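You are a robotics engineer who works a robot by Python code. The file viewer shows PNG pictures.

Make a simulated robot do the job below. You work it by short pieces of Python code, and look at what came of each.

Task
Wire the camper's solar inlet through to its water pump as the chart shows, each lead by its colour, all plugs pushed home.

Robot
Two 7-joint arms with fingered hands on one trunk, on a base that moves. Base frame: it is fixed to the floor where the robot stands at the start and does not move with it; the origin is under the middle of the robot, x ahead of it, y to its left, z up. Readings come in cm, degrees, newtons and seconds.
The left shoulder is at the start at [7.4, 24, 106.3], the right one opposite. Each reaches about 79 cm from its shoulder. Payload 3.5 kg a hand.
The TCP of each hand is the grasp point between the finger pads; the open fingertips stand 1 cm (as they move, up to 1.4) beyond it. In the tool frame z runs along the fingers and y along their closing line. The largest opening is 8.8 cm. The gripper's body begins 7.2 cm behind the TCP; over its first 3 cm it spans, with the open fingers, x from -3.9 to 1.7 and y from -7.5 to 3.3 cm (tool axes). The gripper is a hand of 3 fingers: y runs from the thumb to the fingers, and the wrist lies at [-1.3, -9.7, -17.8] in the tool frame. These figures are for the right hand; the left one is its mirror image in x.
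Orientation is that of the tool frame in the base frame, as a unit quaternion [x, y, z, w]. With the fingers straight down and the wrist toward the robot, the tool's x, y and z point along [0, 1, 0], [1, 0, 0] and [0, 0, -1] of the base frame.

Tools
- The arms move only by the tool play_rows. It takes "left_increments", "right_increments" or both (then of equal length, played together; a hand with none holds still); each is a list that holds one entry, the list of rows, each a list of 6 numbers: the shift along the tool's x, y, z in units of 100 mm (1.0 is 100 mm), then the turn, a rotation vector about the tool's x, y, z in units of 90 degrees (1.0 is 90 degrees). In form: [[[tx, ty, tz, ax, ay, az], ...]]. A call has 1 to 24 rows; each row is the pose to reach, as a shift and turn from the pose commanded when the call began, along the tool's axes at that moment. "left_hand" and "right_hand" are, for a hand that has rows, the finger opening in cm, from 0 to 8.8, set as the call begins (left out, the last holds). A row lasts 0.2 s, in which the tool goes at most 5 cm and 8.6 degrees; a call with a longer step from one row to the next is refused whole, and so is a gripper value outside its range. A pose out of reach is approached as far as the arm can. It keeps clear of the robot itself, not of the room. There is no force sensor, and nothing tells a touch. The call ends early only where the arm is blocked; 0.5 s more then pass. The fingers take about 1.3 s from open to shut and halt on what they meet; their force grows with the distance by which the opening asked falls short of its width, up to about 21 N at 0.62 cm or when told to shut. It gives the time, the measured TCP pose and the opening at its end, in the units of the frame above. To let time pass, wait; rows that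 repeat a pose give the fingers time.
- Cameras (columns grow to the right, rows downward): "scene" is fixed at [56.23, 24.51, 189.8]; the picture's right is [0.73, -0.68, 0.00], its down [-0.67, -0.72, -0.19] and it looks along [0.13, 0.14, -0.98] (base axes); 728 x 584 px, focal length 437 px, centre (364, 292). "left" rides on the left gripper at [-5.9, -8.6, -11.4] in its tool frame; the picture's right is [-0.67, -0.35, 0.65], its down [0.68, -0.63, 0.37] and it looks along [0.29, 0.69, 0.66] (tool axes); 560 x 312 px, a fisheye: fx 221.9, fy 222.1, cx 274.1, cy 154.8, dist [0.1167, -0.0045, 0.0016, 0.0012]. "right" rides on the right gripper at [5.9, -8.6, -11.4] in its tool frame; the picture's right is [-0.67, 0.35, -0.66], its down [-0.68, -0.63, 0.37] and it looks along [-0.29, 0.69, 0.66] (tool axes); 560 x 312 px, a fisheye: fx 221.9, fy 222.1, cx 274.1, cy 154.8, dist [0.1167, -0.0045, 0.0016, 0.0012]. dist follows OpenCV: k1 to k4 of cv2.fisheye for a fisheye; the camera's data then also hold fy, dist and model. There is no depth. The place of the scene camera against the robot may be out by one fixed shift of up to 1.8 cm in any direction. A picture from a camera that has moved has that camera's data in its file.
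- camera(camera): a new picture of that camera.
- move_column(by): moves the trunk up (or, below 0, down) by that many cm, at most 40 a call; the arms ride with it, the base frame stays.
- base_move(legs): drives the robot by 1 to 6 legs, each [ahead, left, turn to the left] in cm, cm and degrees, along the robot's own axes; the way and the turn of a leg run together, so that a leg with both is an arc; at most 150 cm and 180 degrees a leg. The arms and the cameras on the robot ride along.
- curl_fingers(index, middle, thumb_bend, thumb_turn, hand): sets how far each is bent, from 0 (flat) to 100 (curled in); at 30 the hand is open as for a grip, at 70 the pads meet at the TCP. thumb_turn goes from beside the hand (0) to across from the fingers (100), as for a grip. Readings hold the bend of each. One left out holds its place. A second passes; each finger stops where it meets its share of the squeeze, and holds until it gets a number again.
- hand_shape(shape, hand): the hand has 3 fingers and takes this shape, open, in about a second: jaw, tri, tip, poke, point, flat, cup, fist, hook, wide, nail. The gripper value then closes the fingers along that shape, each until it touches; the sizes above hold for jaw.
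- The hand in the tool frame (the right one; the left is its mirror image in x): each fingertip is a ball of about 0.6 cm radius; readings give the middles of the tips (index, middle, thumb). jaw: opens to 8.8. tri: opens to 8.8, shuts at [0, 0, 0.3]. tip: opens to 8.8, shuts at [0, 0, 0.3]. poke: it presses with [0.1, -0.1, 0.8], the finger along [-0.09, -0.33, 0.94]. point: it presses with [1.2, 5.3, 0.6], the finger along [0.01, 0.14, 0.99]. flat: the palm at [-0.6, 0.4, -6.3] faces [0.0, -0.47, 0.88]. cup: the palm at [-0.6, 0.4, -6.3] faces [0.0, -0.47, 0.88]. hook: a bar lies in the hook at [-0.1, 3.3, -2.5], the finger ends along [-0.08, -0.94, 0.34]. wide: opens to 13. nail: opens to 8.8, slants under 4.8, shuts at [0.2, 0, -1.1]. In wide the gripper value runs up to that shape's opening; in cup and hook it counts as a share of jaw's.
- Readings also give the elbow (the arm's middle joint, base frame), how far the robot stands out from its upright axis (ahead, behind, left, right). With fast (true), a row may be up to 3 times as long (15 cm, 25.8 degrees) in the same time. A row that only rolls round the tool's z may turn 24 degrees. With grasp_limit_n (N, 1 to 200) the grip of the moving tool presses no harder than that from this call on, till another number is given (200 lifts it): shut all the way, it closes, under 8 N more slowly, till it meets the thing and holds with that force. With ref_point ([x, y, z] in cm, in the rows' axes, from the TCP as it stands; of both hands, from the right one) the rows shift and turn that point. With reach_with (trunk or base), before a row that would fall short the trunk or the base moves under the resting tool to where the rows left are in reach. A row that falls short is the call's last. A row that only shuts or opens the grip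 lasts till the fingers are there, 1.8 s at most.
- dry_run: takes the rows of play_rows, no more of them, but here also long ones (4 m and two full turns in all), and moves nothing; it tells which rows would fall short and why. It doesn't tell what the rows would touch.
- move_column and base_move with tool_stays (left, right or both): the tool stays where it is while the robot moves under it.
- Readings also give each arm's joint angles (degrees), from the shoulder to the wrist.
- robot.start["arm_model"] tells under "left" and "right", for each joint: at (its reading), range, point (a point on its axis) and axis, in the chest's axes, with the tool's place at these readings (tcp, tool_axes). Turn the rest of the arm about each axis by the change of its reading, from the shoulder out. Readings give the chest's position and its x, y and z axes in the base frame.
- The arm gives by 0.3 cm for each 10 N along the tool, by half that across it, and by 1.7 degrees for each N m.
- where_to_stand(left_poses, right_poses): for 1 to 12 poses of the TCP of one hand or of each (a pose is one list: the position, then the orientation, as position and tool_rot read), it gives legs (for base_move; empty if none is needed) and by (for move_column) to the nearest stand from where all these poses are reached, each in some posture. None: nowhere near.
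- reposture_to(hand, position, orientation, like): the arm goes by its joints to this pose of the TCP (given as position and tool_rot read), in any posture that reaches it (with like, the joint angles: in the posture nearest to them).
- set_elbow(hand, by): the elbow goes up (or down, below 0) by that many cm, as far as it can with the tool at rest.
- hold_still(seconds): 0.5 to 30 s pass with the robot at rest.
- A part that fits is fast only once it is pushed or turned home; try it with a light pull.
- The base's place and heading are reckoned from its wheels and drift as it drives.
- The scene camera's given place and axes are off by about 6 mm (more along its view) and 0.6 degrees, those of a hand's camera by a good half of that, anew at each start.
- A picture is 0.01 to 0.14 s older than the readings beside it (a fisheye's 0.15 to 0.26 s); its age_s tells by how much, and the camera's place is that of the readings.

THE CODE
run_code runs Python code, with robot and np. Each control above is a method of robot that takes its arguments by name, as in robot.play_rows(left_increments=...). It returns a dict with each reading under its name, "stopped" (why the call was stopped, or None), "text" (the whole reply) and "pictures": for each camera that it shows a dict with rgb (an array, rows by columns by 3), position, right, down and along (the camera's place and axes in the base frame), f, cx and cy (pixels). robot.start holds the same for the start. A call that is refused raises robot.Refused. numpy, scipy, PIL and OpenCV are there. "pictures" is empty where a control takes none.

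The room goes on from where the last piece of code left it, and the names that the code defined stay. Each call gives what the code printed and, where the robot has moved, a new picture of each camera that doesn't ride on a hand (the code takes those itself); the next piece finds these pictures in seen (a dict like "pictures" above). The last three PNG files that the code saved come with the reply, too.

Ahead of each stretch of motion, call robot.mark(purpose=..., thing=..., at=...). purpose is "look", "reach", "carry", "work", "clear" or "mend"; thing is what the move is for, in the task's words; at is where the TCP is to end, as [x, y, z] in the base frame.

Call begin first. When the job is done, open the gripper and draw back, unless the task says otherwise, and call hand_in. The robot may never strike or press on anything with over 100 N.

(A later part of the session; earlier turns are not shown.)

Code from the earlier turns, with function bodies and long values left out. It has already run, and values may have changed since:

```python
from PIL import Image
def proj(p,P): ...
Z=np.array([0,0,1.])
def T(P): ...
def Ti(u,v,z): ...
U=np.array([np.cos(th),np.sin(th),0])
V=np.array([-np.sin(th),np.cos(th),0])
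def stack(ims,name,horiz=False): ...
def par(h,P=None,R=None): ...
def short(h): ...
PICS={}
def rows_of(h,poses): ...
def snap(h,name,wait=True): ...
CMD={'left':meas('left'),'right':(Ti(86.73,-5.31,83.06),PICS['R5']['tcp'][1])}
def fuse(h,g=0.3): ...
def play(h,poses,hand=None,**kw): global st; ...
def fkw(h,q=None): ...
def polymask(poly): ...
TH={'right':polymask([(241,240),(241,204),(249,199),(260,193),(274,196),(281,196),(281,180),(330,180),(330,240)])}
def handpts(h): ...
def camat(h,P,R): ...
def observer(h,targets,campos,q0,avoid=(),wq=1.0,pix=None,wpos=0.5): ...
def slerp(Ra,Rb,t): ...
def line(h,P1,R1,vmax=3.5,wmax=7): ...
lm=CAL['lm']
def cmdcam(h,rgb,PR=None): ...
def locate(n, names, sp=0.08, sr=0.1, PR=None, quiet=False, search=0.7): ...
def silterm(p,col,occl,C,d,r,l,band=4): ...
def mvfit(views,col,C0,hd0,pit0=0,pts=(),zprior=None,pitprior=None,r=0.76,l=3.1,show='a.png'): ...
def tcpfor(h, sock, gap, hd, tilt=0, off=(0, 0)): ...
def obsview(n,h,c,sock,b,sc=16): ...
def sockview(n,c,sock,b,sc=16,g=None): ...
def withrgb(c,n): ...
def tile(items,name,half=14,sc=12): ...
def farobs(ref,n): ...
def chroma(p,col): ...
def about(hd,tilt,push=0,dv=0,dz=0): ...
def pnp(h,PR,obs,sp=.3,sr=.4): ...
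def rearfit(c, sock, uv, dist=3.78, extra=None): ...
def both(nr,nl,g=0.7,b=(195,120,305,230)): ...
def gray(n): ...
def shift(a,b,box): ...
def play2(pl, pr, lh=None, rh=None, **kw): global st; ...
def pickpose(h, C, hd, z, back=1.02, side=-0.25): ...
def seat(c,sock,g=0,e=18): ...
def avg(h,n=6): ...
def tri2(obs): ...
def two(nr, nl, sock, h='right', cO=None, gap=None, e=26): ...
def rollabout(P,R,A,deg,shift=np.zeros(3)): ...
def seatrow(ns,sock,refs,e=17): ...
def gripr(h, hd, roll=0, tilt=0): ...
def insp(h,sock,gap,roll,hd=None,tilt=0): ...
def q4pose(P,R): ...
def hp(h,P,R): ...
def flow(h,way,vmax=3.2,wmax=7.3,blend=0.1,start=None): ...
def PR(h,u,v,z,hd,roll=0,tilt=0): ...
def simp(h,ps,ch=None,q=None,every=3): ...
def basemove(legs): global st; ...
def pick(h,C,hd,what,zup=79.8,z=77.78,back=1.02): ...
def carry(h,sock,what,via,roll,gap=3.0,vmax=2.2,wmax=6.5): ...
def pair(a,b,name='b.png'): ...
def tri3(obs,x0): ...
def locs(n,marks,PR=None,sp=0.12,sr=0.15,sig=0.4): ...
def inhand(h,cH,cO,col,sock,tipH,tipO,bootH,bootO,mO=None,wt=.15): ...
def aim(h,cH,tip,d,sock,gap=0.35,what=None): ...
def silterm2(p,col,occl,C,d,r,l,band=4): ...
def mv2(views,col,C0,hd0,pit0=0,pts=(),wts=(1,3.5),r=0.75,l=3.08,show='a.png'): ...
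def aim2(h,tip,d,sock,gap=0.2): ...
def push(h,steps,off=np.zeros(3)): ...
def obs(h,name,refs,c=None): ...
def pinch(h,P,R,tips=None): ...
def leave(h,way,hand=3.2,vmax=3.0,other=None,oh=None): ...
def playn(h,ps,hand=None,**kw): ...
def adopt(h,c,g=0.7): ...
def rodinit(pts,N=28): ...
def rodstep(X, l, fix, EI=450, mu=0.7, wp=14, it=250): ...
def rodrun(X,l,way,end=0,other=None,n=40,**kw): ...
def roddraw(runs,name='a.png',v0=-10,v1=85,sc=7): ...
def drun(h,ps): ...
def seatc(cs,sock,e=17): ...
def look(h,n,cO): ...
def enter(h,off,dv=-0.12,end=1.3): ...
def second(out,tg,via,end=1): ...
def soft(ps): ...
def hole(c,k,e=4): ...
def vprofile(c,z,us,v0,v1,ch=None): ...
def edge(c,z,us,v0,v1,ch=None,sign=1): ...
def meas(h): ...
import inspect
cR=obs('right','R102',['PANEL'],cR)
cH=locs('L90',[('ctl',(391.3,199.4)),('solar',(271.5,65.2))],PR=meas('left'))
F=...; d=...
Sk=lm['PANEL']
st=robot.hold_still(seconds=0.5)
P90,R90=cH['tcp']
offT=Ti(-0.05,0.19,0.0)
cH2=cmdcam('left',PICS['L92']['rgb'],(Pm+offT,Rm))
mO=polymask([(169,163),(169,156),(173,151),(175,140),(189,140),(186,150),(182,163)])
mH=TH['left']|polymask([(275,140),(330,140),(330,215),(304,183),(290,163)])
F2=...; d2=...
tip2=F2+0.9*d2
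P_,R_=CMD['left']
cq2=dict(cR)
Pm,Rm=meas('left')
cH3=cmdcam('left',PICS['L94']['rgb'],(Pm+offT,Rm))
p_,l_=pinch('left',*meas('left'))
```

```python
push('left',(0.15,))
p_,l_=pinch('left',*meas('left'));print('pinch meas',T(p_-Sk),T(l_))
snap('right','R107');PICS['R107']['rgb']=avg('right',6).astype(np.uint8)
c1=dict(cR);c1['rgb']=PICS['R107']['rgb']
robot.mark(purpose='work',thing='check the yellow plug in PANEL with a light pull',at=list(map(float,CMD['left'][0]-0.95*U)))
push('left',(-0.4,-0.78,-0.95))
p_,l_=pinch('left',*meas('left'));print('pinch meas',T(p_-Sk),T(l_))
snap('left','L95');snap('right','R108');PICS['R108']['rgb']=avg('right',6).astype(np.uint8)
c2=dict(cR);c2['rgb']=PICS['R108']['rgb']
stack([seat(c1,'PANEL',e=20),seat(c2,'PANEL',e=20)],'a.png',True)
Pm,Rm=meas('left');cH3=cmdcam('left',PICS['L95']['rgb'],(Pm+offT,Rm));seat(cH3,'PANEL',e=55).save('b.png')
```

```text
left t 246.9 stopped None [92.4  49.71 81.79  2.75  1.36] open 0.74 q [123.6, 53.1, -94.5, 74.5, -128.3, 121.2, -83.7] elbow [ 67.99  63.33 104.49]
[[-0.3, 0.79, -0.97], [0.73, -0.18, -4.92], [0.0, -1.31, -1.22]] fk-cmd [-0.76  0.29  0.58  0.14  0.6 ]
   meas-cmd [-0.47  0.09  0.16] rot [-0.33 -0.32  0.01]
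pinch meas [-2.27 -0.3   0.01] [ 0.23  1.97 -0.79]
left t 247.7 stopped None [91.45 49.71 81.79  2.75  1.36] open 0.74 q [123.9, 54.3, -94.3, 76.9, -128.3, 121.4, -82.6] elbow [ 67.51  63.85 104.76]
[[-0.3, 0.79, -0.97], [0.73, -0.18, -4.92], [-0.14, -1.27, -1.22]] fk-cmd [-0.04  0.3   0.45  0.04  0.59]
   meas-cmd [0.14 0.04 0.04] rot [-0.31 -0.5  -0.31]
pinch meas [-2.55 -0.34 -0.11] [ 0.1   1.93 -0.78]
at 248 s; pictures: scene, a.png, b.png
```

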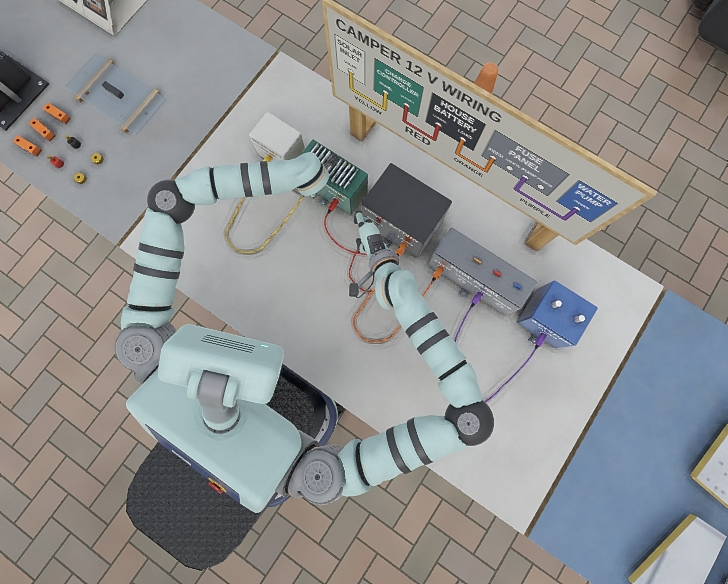

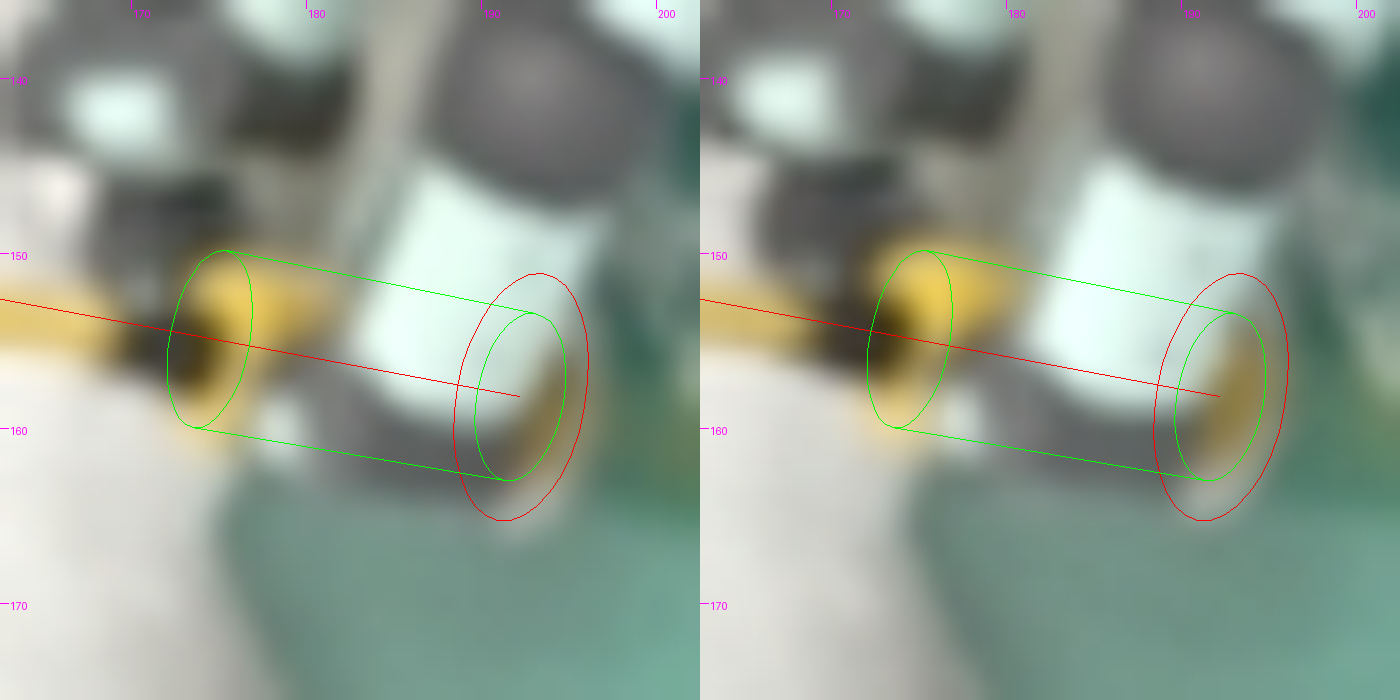

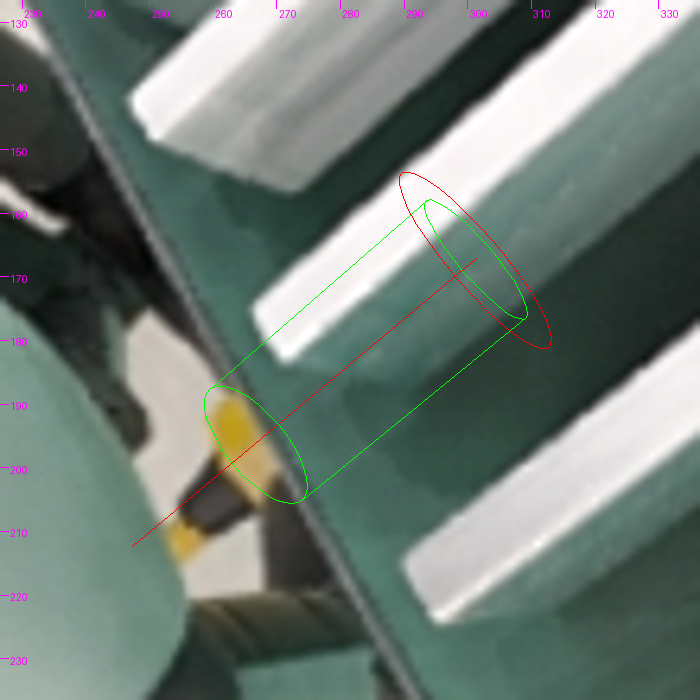

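```python
st=robot.hold_still(seconds=0.5)
print(st['left_fingertips'],'fk-cmd',par('left',*fkw('left'))-par('left'));fuse('left',0)
p_,l_=pinch('left',*meas('left'));print('pinch meas',T(p_-Sk),T(l_))
snap('left','L96');snap('right','R109');PICS['R109']['rgb']=avg('right',6).astype(np.uint8)
c3=dict(cR);c3['rgb']=PICS['R109']['rgb']
stack([seat(c1,'PANEL',e=20),seat(c3,'PANEL',e=20)],'a.png',True)
Pm,Rm=meas('left');cH3=cmdcam('left',PICS['L96']['rgb'],(Pm+offT,Rm));seat(cH3,'PANEL',e=55).save('b.png')
# yellow/black edge along the plug axis in the observer's pictures
from scipy.ndimage import map_coordinates
ss=np.arange(-5,-2,0.1)
for n in ('R106','R107','R108','R109'):
    q=proj(cR,np.array([Sk+s*U-0.1*Z for s in ss]));im=PICS[n]['rgb'].astype(float)
    print(n,np.round(map_coordinates(im[...,0],[q[:,1],q[:,0]],order=3)).astype(int))
```

```text
[[-0.3, 0.79, -0.97], [0.73, -0.18, -4.92], [-0.31, -1.26, -1.12]] fk-cmd [-0.08  0.24  0.42 -0.05  0.45]
   meas-cmd [0.12 0.04 0.06] rot [-0.29 -0.41 -0.34]
pinch meas [-2.48 -0.34 -0.14] [-0.07  1.94 -0.69]
R106 [115 115 115 114 114 115 117 118 115 108  94  75  53  37  28  25  26  27  27  32  44  61  78  88  87  75  62  53  51  52]
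R107 [120 119 118 117 118 119 119 120 118 110  96  77  55  37  29  26  27  28  28  32  45  64  82  93  92  80  65  55  52  53]
R108 [116 114 113 113 112 111 111 110 104  94  77  58  42  32  28  27  27  27  32  45  62  76  81  75  64  57  55  56  57  58]
R109 [120 118 117 118 118 119 120 116 106  90  68  46  32  26  27  28  28  29  33  45  62  78  84  79  68  60  56  57  58  58]
at 248 s; pictures: scene, a.png, b.png
```

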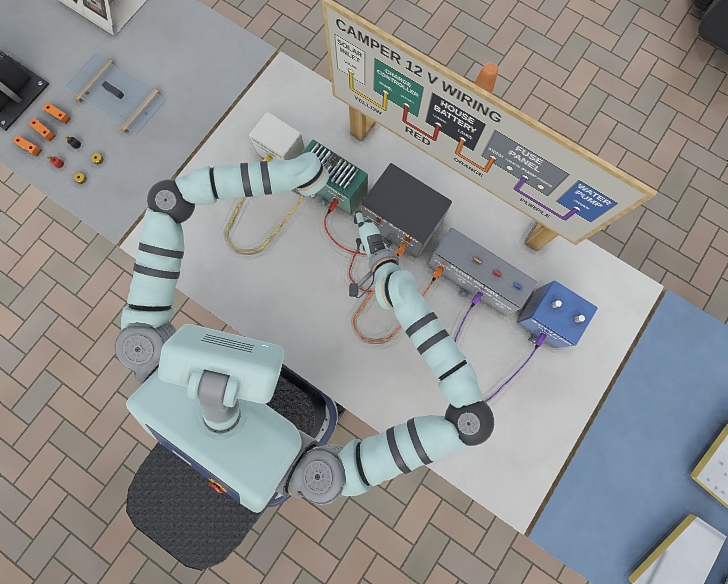

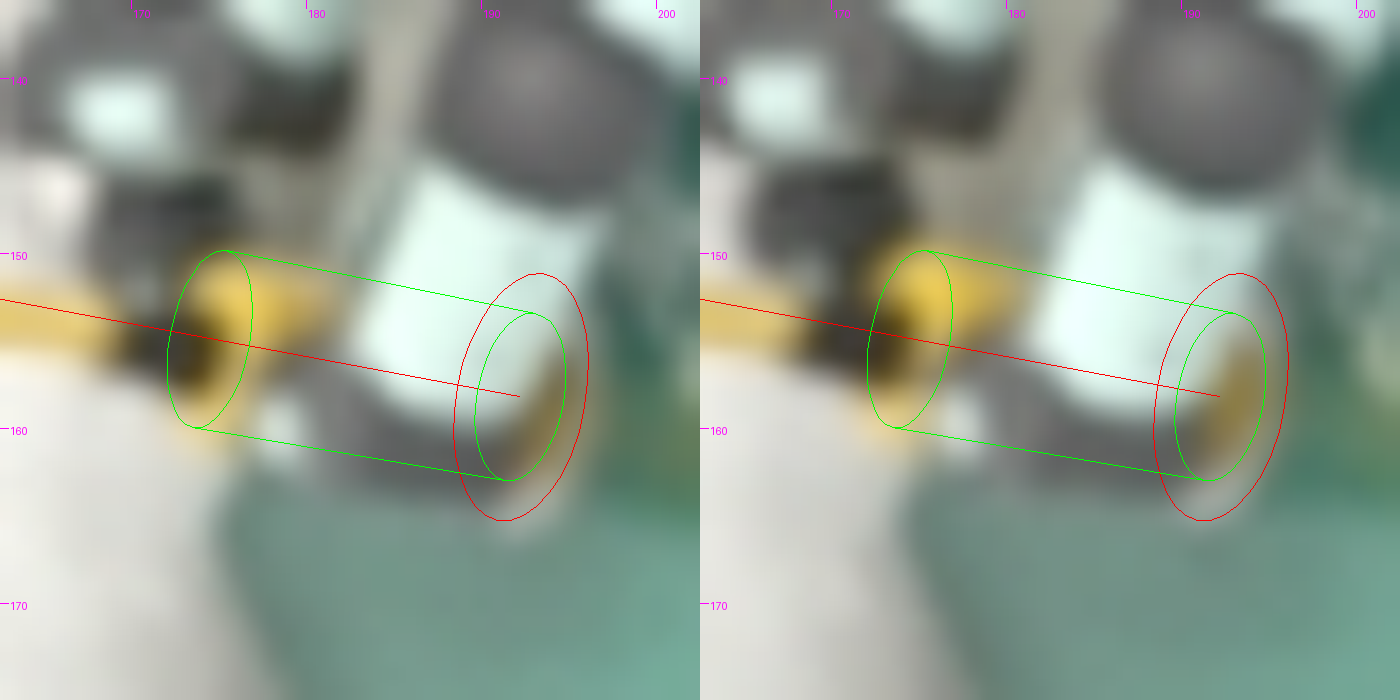

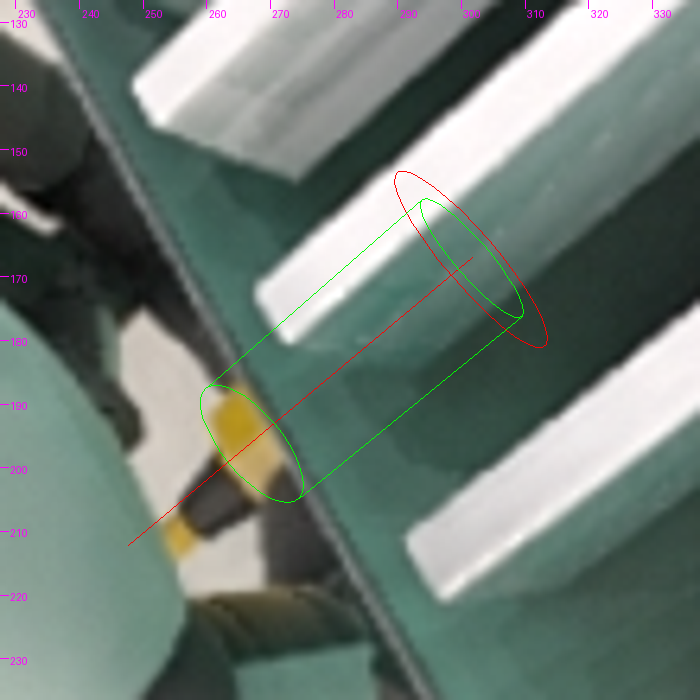

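```python
names=[k for k in PICS if k.startswith('R') and k[1:].isdigit() and 88<=int(k[1:])<=109]
S2=lm['SOLAR'];ss=np.arange(-5,-2,0.1)
for n in names:
    p=PICS[n];print(n,T(p['tcp'][0]).round(2),end=' ')
    if np.linalg.norm(p['tcp'][0]-PICS['R109']['tcp'][0])<0.6:
        q=proj(cR,np.array([S2+s*U for s in ss]));im=p['rgb'].astype(float)
        print(np.round(map_coordinates(im[...,0],[q[:,1],q[:,0]],order=3)).astype(int))
    else: print()
```

```text
R88 [86.62 11.79 89.17] 
R89 [86.79 11.75 88.98] 
R90 [87.93 11.73 92.47] 
R91 [87.87 31.69 92.5 ] [156 156 156 155 155 155 155 156 157 157 157 157 156 155 155 155 155 155 155 155 154 153 153 153 153 153 153 153 153 152]
R92 [87.79 31.5  92.45] [123 128 131 133 133 134 133 132 128 124 119 113 109 107 108 111 117 126 135 142 146 147 147 147 147 147 147 147 147 147]
R93 [87.79 31.5  92.45] [ 37  33  33  36  44  57  75  93 107 112 109 100  90  81  73  67  61  56  52  50  49  48  48  48  49  49  50  50  51  54]
R94 [87.8  31.5  92.45] [ 60  43  34  31  31  33  40  52  69  87 100 105 103  97  91  83  76  70  64  60  56  54  52  51  51  52  52  52  52  53]
R95 [87.69 31.46 92.44] [141 141 140 140 140 135 126 111  91  69  49  38  33  32  31  31  38  54  76  96 110 114 111 105  99  94  90  84  74  65]
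R96 [87.66 31.46 92.47] [131 132 133 134 135 135 136 134 128 113  92  70  51  40  35  33  32  35  45  65  89 111 124 126 119 109 101  95  92  87]
R97 [87.6  31.57 92.55] [131 132 133 132 131 131 132 131 127 117 103  84  63  46  34  29  29  31  38  55  79 104 123 129 125 116 106  98  93  89]
R98 [87.96 31.39 92.52] [131 131 131 131 131 130 126 118 105  89  71  56  45  38  35  35  42  59  80  99 111 112 106  99  94  89  82  74  65  58]
R99 [87.75 31.46 92.48] [149 147 146 146 146 147 144 135 121 102  82  64  51  45  42  41  44  53  72  97 121 137 146 150 150 151 151 150 150 149]
R100 [87.85 31.49 92.49] [37 32 27 23 19 17 17 19 22 25 25 22 17 12 10  9 10 10 11 11 11 10 10 11 15 22 31 41 48 50]
R101 [87.85 31.49 92.49] [35 31 26 22 18 15 15 17 21 23 24 21 16 12  9  8  9 10 11 11 10 10 10 10 13 20 30 40 46 48]
R102 [87.85 31.49 92.48] [41 36 31 26 21 17 15 14 15 16 18 19 18 15 13 12 11 10 10 10 11 11 11 11 12 14 20 28 36 42]
R103 [87.86 31.49 92.48] [150 149 148 146 145 143 137 125 108  88  69  55  46  40  37  34  38  53  78 105 128 141 145 144 135 116  92  70  54  48]
R104 [87.86 31.48 92.48] [149 148 146 146 144 142 137 126 111  90  70  55  46  41  39  39  42  55  76 102 124 137 142 143 141 137 130 118 100  80]
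R105 [87.77 31.4  92.43] [159 160 160 160 160 159 156 152 144 132 116  98  83  73  68  65  61  58  61  76 100 124 144 153 155 154 152 150 149 149]
R106 [87.75 31.41 92.44] [151 151 151 149 148 147 146 144 137 126 111  96  84  76  71  66  60  56  58  72  95 120 139 148 150 149 148 147 146 145]
R107 [87.73 31.42 92.46] [157 157 157 157 157 155 153 149 142 129 114  97  83  75  70  66  62  58  60  75 100 126 145 154 156 154 152 151 150 149]
R108 [87.81 31.43 92.48] [147 145 142 140 138 134 127 113  96  77  60  50  43  38  35  34  40  60  87 115 136 146 150 151 151 150 149 147 144 143]
R109 [87.78 31.43 92.52] [148 146 145 144 144 141 135 124 107  89  71  57  48  42  39  41  50  70  96 121 140 151 154 155 155 153 151 148 147 146]
at 248 s; pictures: none, as the robot has not moved
```

```python
endL=PR('left',74,53,97,-5,12)
ps=soft(leave('left',[endL]))
drun('left',ps)
robot.mark(purpose='clear',thing='let go of the yellow plug in PANEL',at=list(map(float,endL[0])))
playn('left',ps,3.6)
snap('left','L97');snap('right','R110');PICS['R110']['rgb']=avg('right',6).astype(np.uint8)
c4=dict(cR);c4['rgb']=PICS['R110']['rgb']
stack([seat(c4,'PANEL',e=20),seat(c4,'SOLAR',e=20)],'a.png',True)
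stack([seat(c4,'BATTERY',e=20),seat(c4,'CHARGE',e=20)],'c.png',True)
Image.fromarray(np.vstack([PICS['L97']['rgb'],PICS['R110']['rgb']])).resize((1120,1248),Image.LANCZOS).save('b.png')
```

```text
left 13 every row is in reach
left t 252.2 stopped None [74. 53. 97. -5.  0.] open 3.7 q [153.1, 78.0, -99.7, 113.4, -127.3, 146.8, -94.3] elbow [ 56.25  71.86 114.34]
at 252 s; pictures: scene, a.png, c.png, b.png
```

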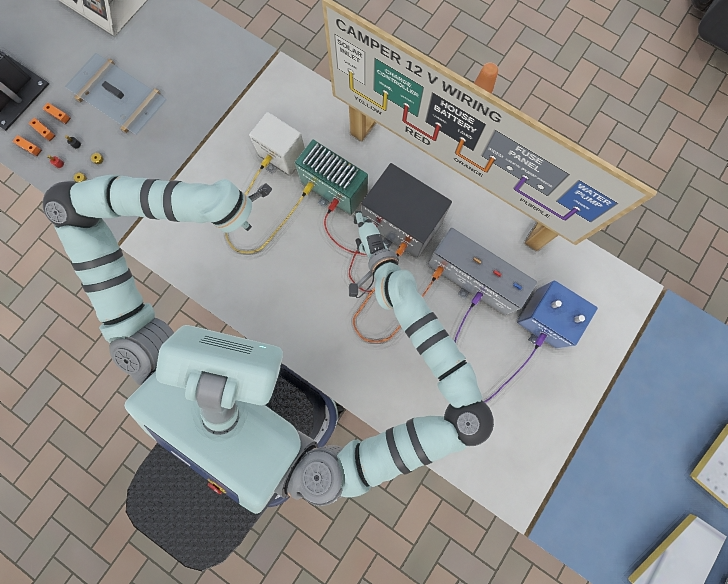

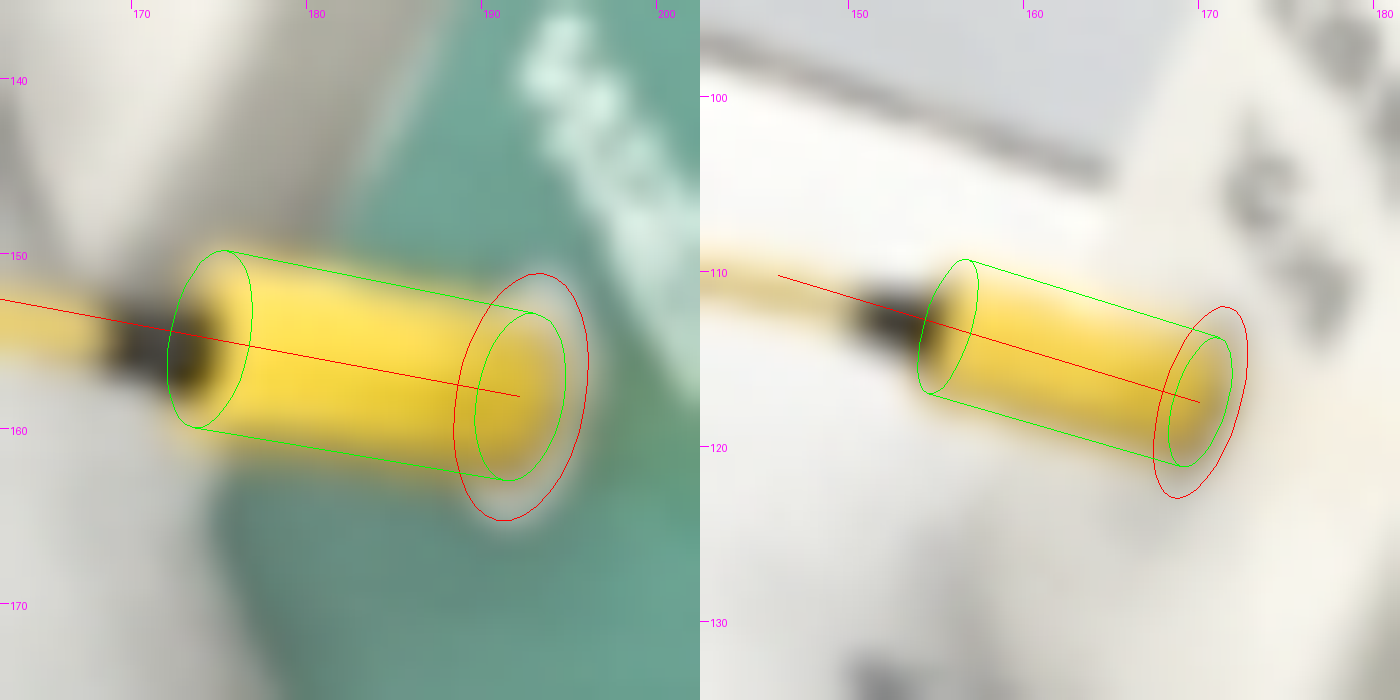

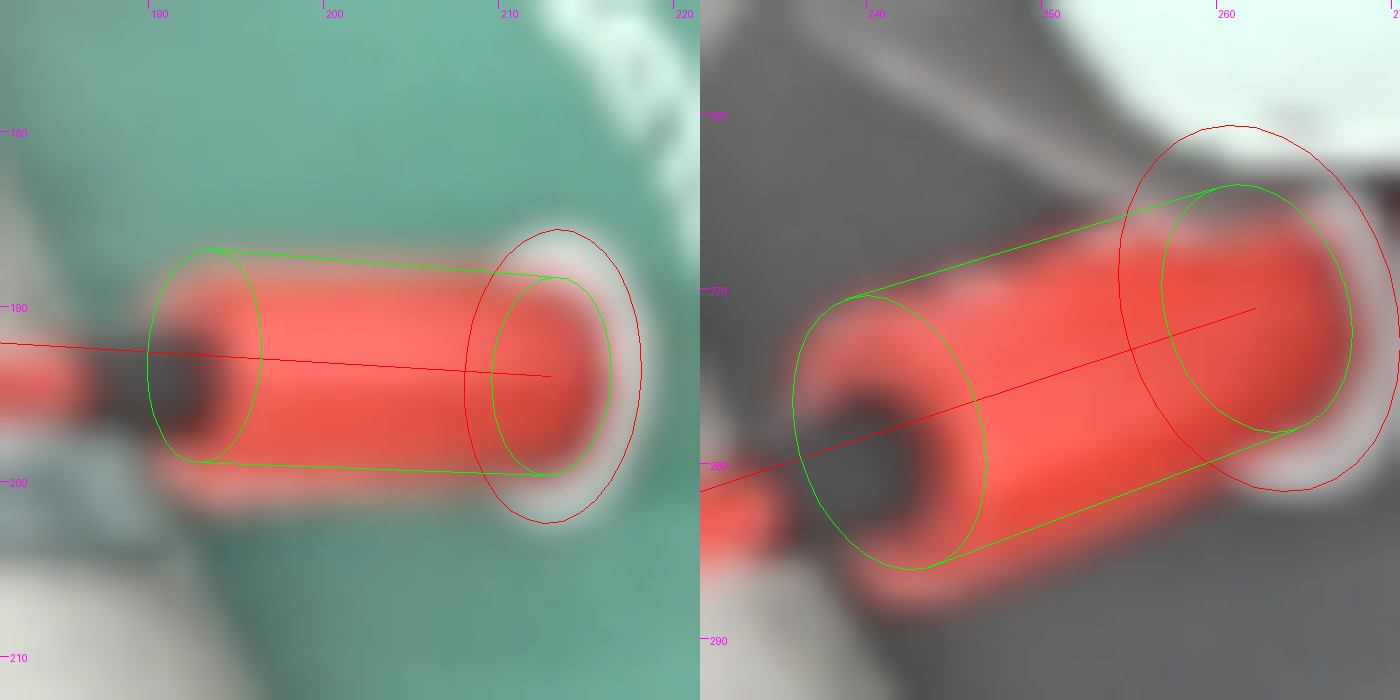

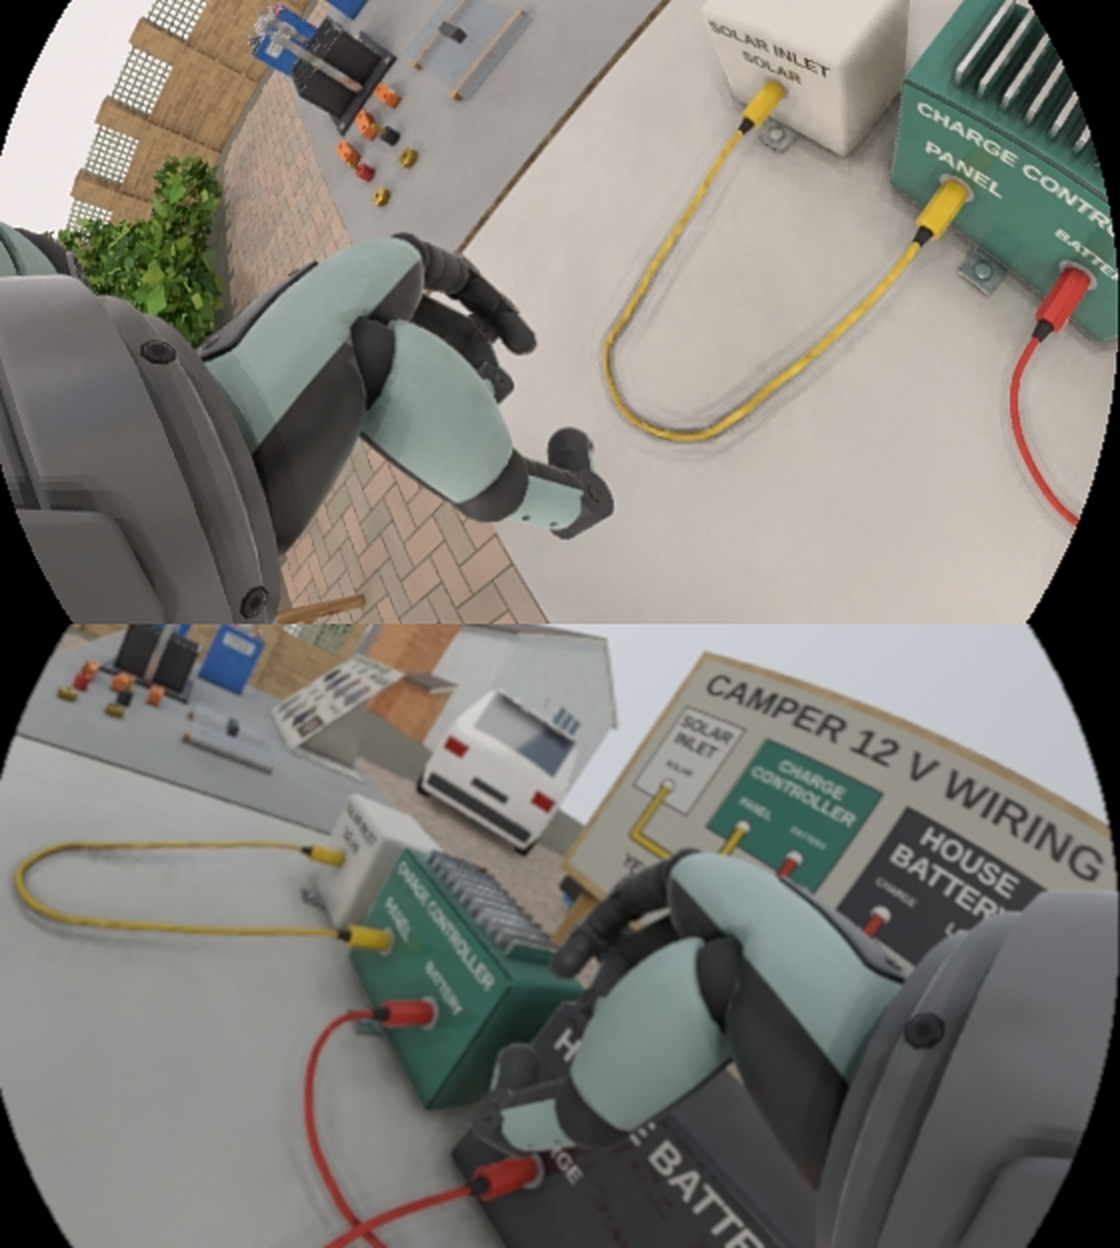

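```python
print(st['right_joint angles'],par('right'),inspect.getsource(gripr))
for e in [(73,3,98,100,0,0),(73,8,98,105,0,0),(72,0,97,95,0,0)]:
    endR=PR('right',*e)
    ps=flow('right',[(CMD['right'][0]-6*U+3*Z-3*V,CMD['right'][1]),endR],vmax=3.0)
    drun('right',ps)
    c=camat('right',*endR);print(e,{k:proj(c,lm[k]-1.5*U).round(0) for k in('LOAD','FEED','PUMP','POWER')},T(c['position']))
```

```text
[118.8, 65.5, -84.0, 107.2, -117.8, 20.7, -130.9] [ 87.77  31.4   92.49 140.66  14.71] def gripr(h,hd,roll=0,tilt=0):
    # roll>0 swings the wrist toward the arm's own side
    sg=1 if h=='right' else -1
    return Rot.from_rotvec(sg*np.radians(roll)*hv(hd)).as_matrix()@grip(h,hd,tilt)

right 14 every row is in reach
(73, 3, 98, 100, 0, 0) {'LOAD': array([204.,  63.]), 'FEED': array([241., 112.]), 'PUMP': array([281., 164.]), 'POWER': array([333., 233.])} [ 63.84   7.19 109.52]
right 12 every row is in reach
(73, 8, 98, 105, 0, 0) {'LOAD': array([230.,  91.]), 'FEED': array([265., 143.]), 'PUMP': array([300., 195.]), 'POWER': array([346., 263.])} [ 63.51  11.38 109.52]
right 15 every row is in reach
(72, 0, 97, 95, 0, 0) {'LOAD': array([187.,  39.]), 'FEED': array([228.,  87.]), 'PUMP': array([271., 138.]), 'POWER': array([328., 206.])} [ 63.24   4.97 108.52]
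at 252 s; pictures: scene
```

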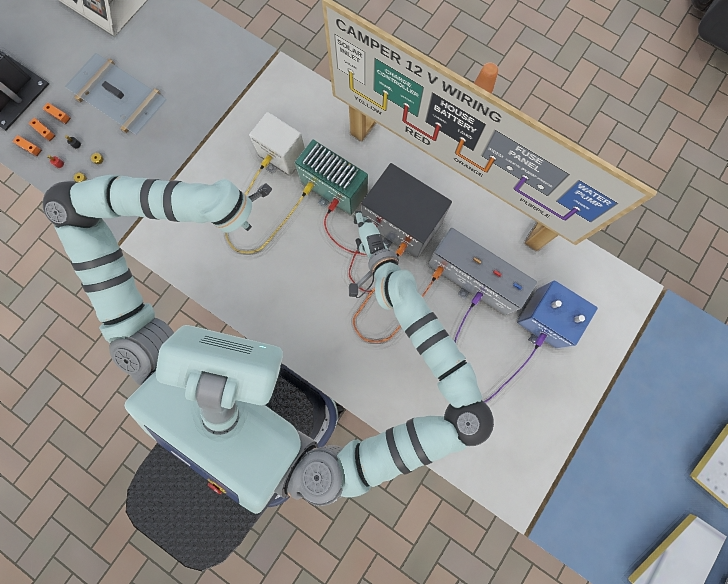

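```python
occ=polymask([(222,312),(225,255),(250,210),(275,205),(272,165),(290,135),(345,108),(400,125),(450,140),(560,125),(560,312)])
best=[]
for u in(70,73,76):
  for v in(-12,-8,-4,0,4):
    for z in(95,98):
      for hd in(80,90,100,110):
        for tl in(0,10,15):
            e=PR('right',u,v,z,hd,0,tl);c=camat('right',*e);ok=True
            for k in('LOAD','FEED','PUMP','POWER'):
                for s in(0,4):
                    q=proj(c,lm[k]-s*U).astype(int)
                    if not(20<q[0]<540 and 10<q[1]<300) or occ[q[1],q[0]]: ok=False
            if ok: best.append((np.linalg.norm(e[0]-CMD['right'][0])/3+abs(hd-140)/7.3*.5,u,v,z,hd,tl))
best.sort();print(best[:8])
for b_ in best[:3]:
    e=PR('right',*b_[1:5],0,b_[5]);drun('right',flow('right',[(CMD['right'][0]-6*U+3*Z-3*V,CMD['right'][1]),e],vmax=3.0))
    c=camat('right',*e);print({k:proj(c,lm[k]-1.5*U).round(0) for k in('LOAD','FEED','PUMP','POWER')},T(c['position']))
```

```text
[]
at 252 s; pictures: none, as the robot has not moved
```

```python
best=[]
for u in(68,71,74):
  for v in(-16,-12,-8,-4,0,4):
    for z in(95,98):
      for hd in(60,70,80,90,100):
        for tl in(-15,0,15):
            e=PR('right',u,v,z,hd,0,tl);c=camat('right',*e);n=0
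            for k in('LOAD','FEED','PUMP','POWER'):
                ok=True
                for s in(0,3.5):
                    q=proj(c,lm[k]-s*U).astype(int)
                    if not(20<q[0]<540 and 6<q[1]<300) or occ[q[1],q[0]]: ok=False
                n+=ok
            best.append((-n,round(np.linalg.norm(e[0]-CMD['right'][0])/3+abs(hd-140)/7.3*.5,1),u,v,z,hd,tl))
best.sort();print(best[:8]);print([b for b in best if b[0]==-3][:8])
for b_ in best[:2]+[b for b in best if b[0]==-3][:2]:
    e=PR('right',*b_[2:6],0,b_[6]);drun('right',flow('right',[(CMD['right'][0]-6*U+3*Z-3*V,CMD['right'][1]),e],vmax=3.0))
    c=camat('right',*e);print(b_,{k:proj(c,lm[k]-1.5*U).round(0) for k in('LOAD','FEED','PUMP','POWER')},T(c['position']))
```

```text
[(-4, np.float64(17.5), 71, 0, 98, 60, 0), (-4, np.float64(17.9), 68, 0, 95, 60, 15), (-4, np.float64(18.0), 68, 0, 98, 60, 0), (-4, np.float64(18.3), 74, -4, 98, 60, 0), (-4, np.float64(18.7), 71, -4, 98, 60, 0), (-4, np.float64(19.0), 68, -4, 95, 60, 15), (-4, np.float64(19.1), 68, -4, 98, 60, 15), (-4, np.float64(19.5), 68, -8, 95, 70, 15)]
[(-3, np.float64(13.0), 74, 4, 95, 100, -15), (-3, np.float64(13.1), 74, 4, 98, 100, -15), (-3, np.float64(13.5), 71, 4, 95, 100, -15), (-3, np.float64(13.6), 71, 4, 98, 100, -15), (-3, np.float64(13.7), 74, 4, 95, 90, -15), (-3, np.float64(13.8), 74, 4, 98, 90, -15), (-3, np.float64(13.8), 74, 4, 98, 90, 0), (-3, np.float64(14.1), 68, 4, 98, 100, -15)]
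right 16 every row is in reach
(-4, np.float64(17.5), 71, 0, 98, 60, 0) {'LOAD': array([73., 28.]), 'FEED': array([145.,  59.]), 'PUMP': array([213.,  90.]), 'POWER': array([290., 127.])} [ 66.68   9.1  109.52]
right 16 every row is in reach
(-4, np.float64(17.9), 68, 0, 95, 60, 15) {'LOAD': array([96., 56.]), 'FEED': array([163.,  72.]), 'PUMP': array([230.,  90.]), 'POWER': array([314., 116.])} [ 62.09   6.35 107.61]
right 13 every row is in reach
(-3, np.float64(13.0), 74, 4, 95, 100, -15) {'LOAD': array([212.,  28.]), 'FEED': array([243.,  93.]), 'PUMP': array([273., 156.]), 'POWER': array([309., 232.])} [ 64.36  10.94 104.65]
right 14 every row is in reach
(-3, np.float64(13.1), 74, 4, 98, 100, -15) {'LOAD': array([200.,  38.]), 'FEED': array([230.,  99.]), 'PUMP': array([259., 159.]), 'POWER': array([297., 231.])} [ 64.36  10.94 107.65]
at 252 s; pictures: scene
```

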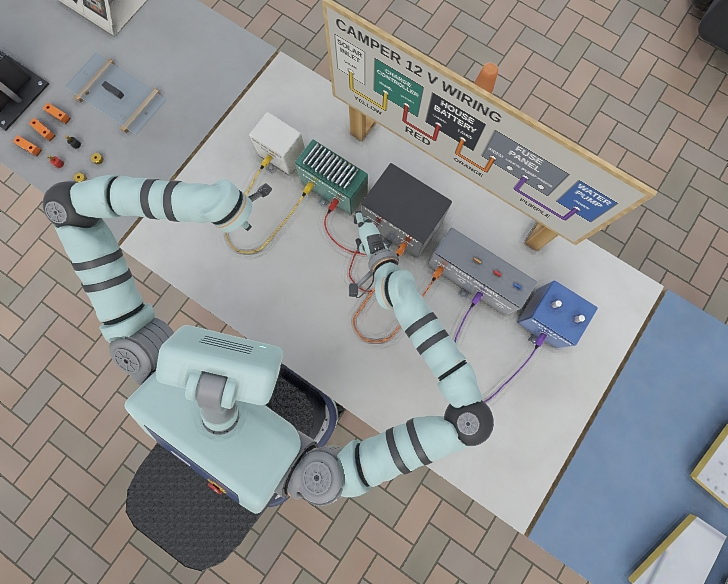

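```python
endR=PR('right',74,4,98,90,0,0)
ps=soft(flow('right',[(CMD['right'][0]-6*U+3*Z-3*V,CMD['right'][1]),endR],vmax=3.0))
rows=rows_of('right',ps);t=robot.dry_run(right_increments=rows)['text'].split('\n')[0];print(t)
if 'every row' in t:
    robot.mark(purpose='clear',thing='draw the right hand back from the wiring',at=list(map(float,endR[0])))
    playn('right',ps,3.6)
    snap('right','R111');PICS['R111']['rgb']=avg('right',6).astype(np.uint8)
    cE=cmdcam('right',PICS['R111']['rgb'],meas('right'))
    stack([seat(cE,'LOAD',e=20),seat(cE,'FEED',e=20),seat(cE,'PUMP',e=20)],'a.png',True)
    Image.fromarray(PICS['R111']['rgb']).resize((1400,780),Image.LANCZOS).save('b.png')
    sc=robot.camera(camera='scene')['pictures']['scene']['rgb']
    Image.fromarray(sc[0:440,190:680]).resize((1470,1320),Image.LANCZOS).save('c.png')
```

```text
every row is in reach
right t 255.4 stopped None [74.  4. 98. 90. -0.] open 3.64 q [141.7, 102.4, -81.2, 130.5, -116.9, 101.0, -150.6] elbow [ 48.49 -20.45 107.91]
at 255 s; pictures: scene, b.png, c.png
```

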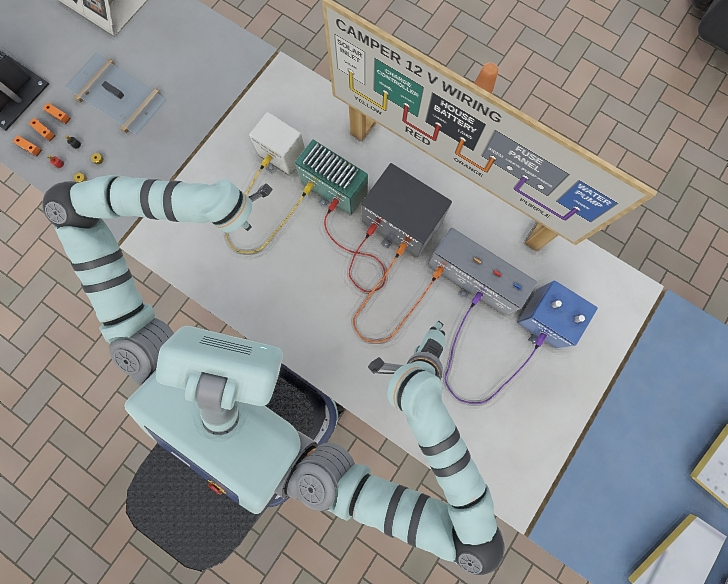

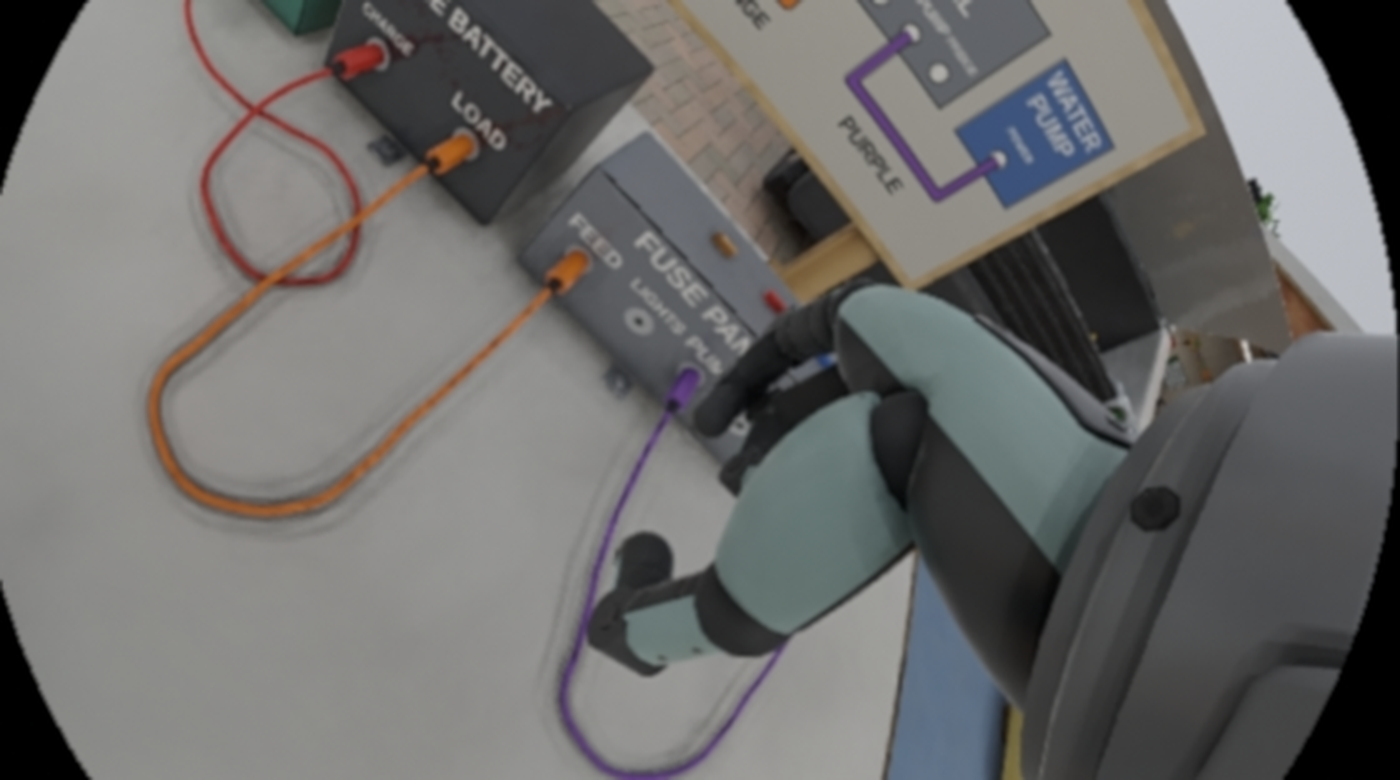

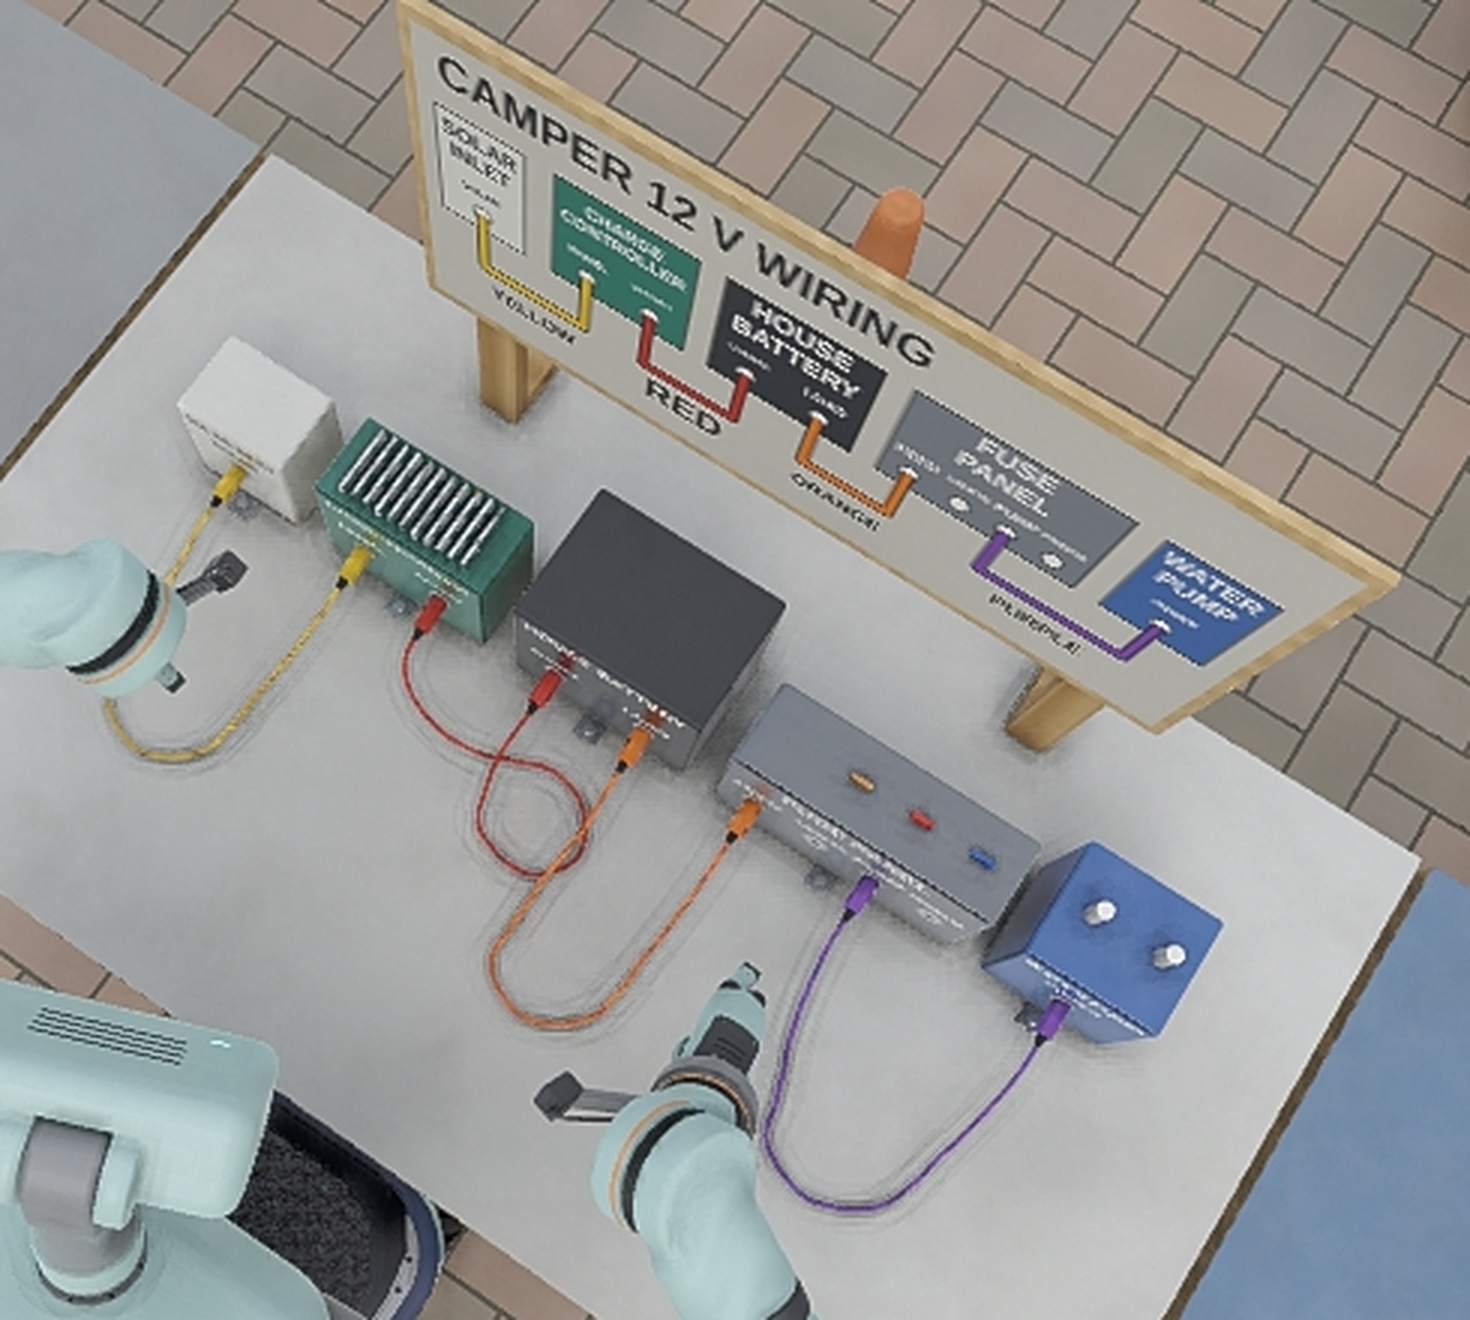

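```python
print(list(lm.keys()))
try:
    cE=locate('R111',['LIGHTS'],PR=meas('right'),sp=.2,sr=.3)
except Exception as e:
    print('ERR',e)
stack([seat(cE,'LOAD',e=20),seat(cE,'FEED',e=20)],'a.png',True)
stack([seat(cE,'PUMP',e=20),seat(cE,'CHARGE',e=20)],'b.png',True)
sc=np.mean([robot.camera(camera='scene')['pictures']['scene']['rgb'].astype(float) for i in range(6)],0).astype(np.uint8)
a=Image.fromarray(sc[322:362,520:560]).resize((640,640),Image.LANCZOS);b=Image.fromarray(sc[280:320,457:497]).resize((640,640),Image.LANCZOS)
stack([a,b],'c.png',True)
```

```text
['SOLAR', 'PANEL', 'BATTERY', 'CHARGE', 'LOAD', 'FEED', 'LIGHTS', 'PUMP', 'FRIDGE', 'POWER', 'o_far', 'o_near', 'p_far', 'p_near', 'r_l', 'r_r', 'y_far', 'y_near']
R111 shift [ 0.03  0.24 -0.03] rot [0.12 0.04 0.18] res [-0.02 -0.01]
at 255 s; pictures: a.png, b.png, c.png
```

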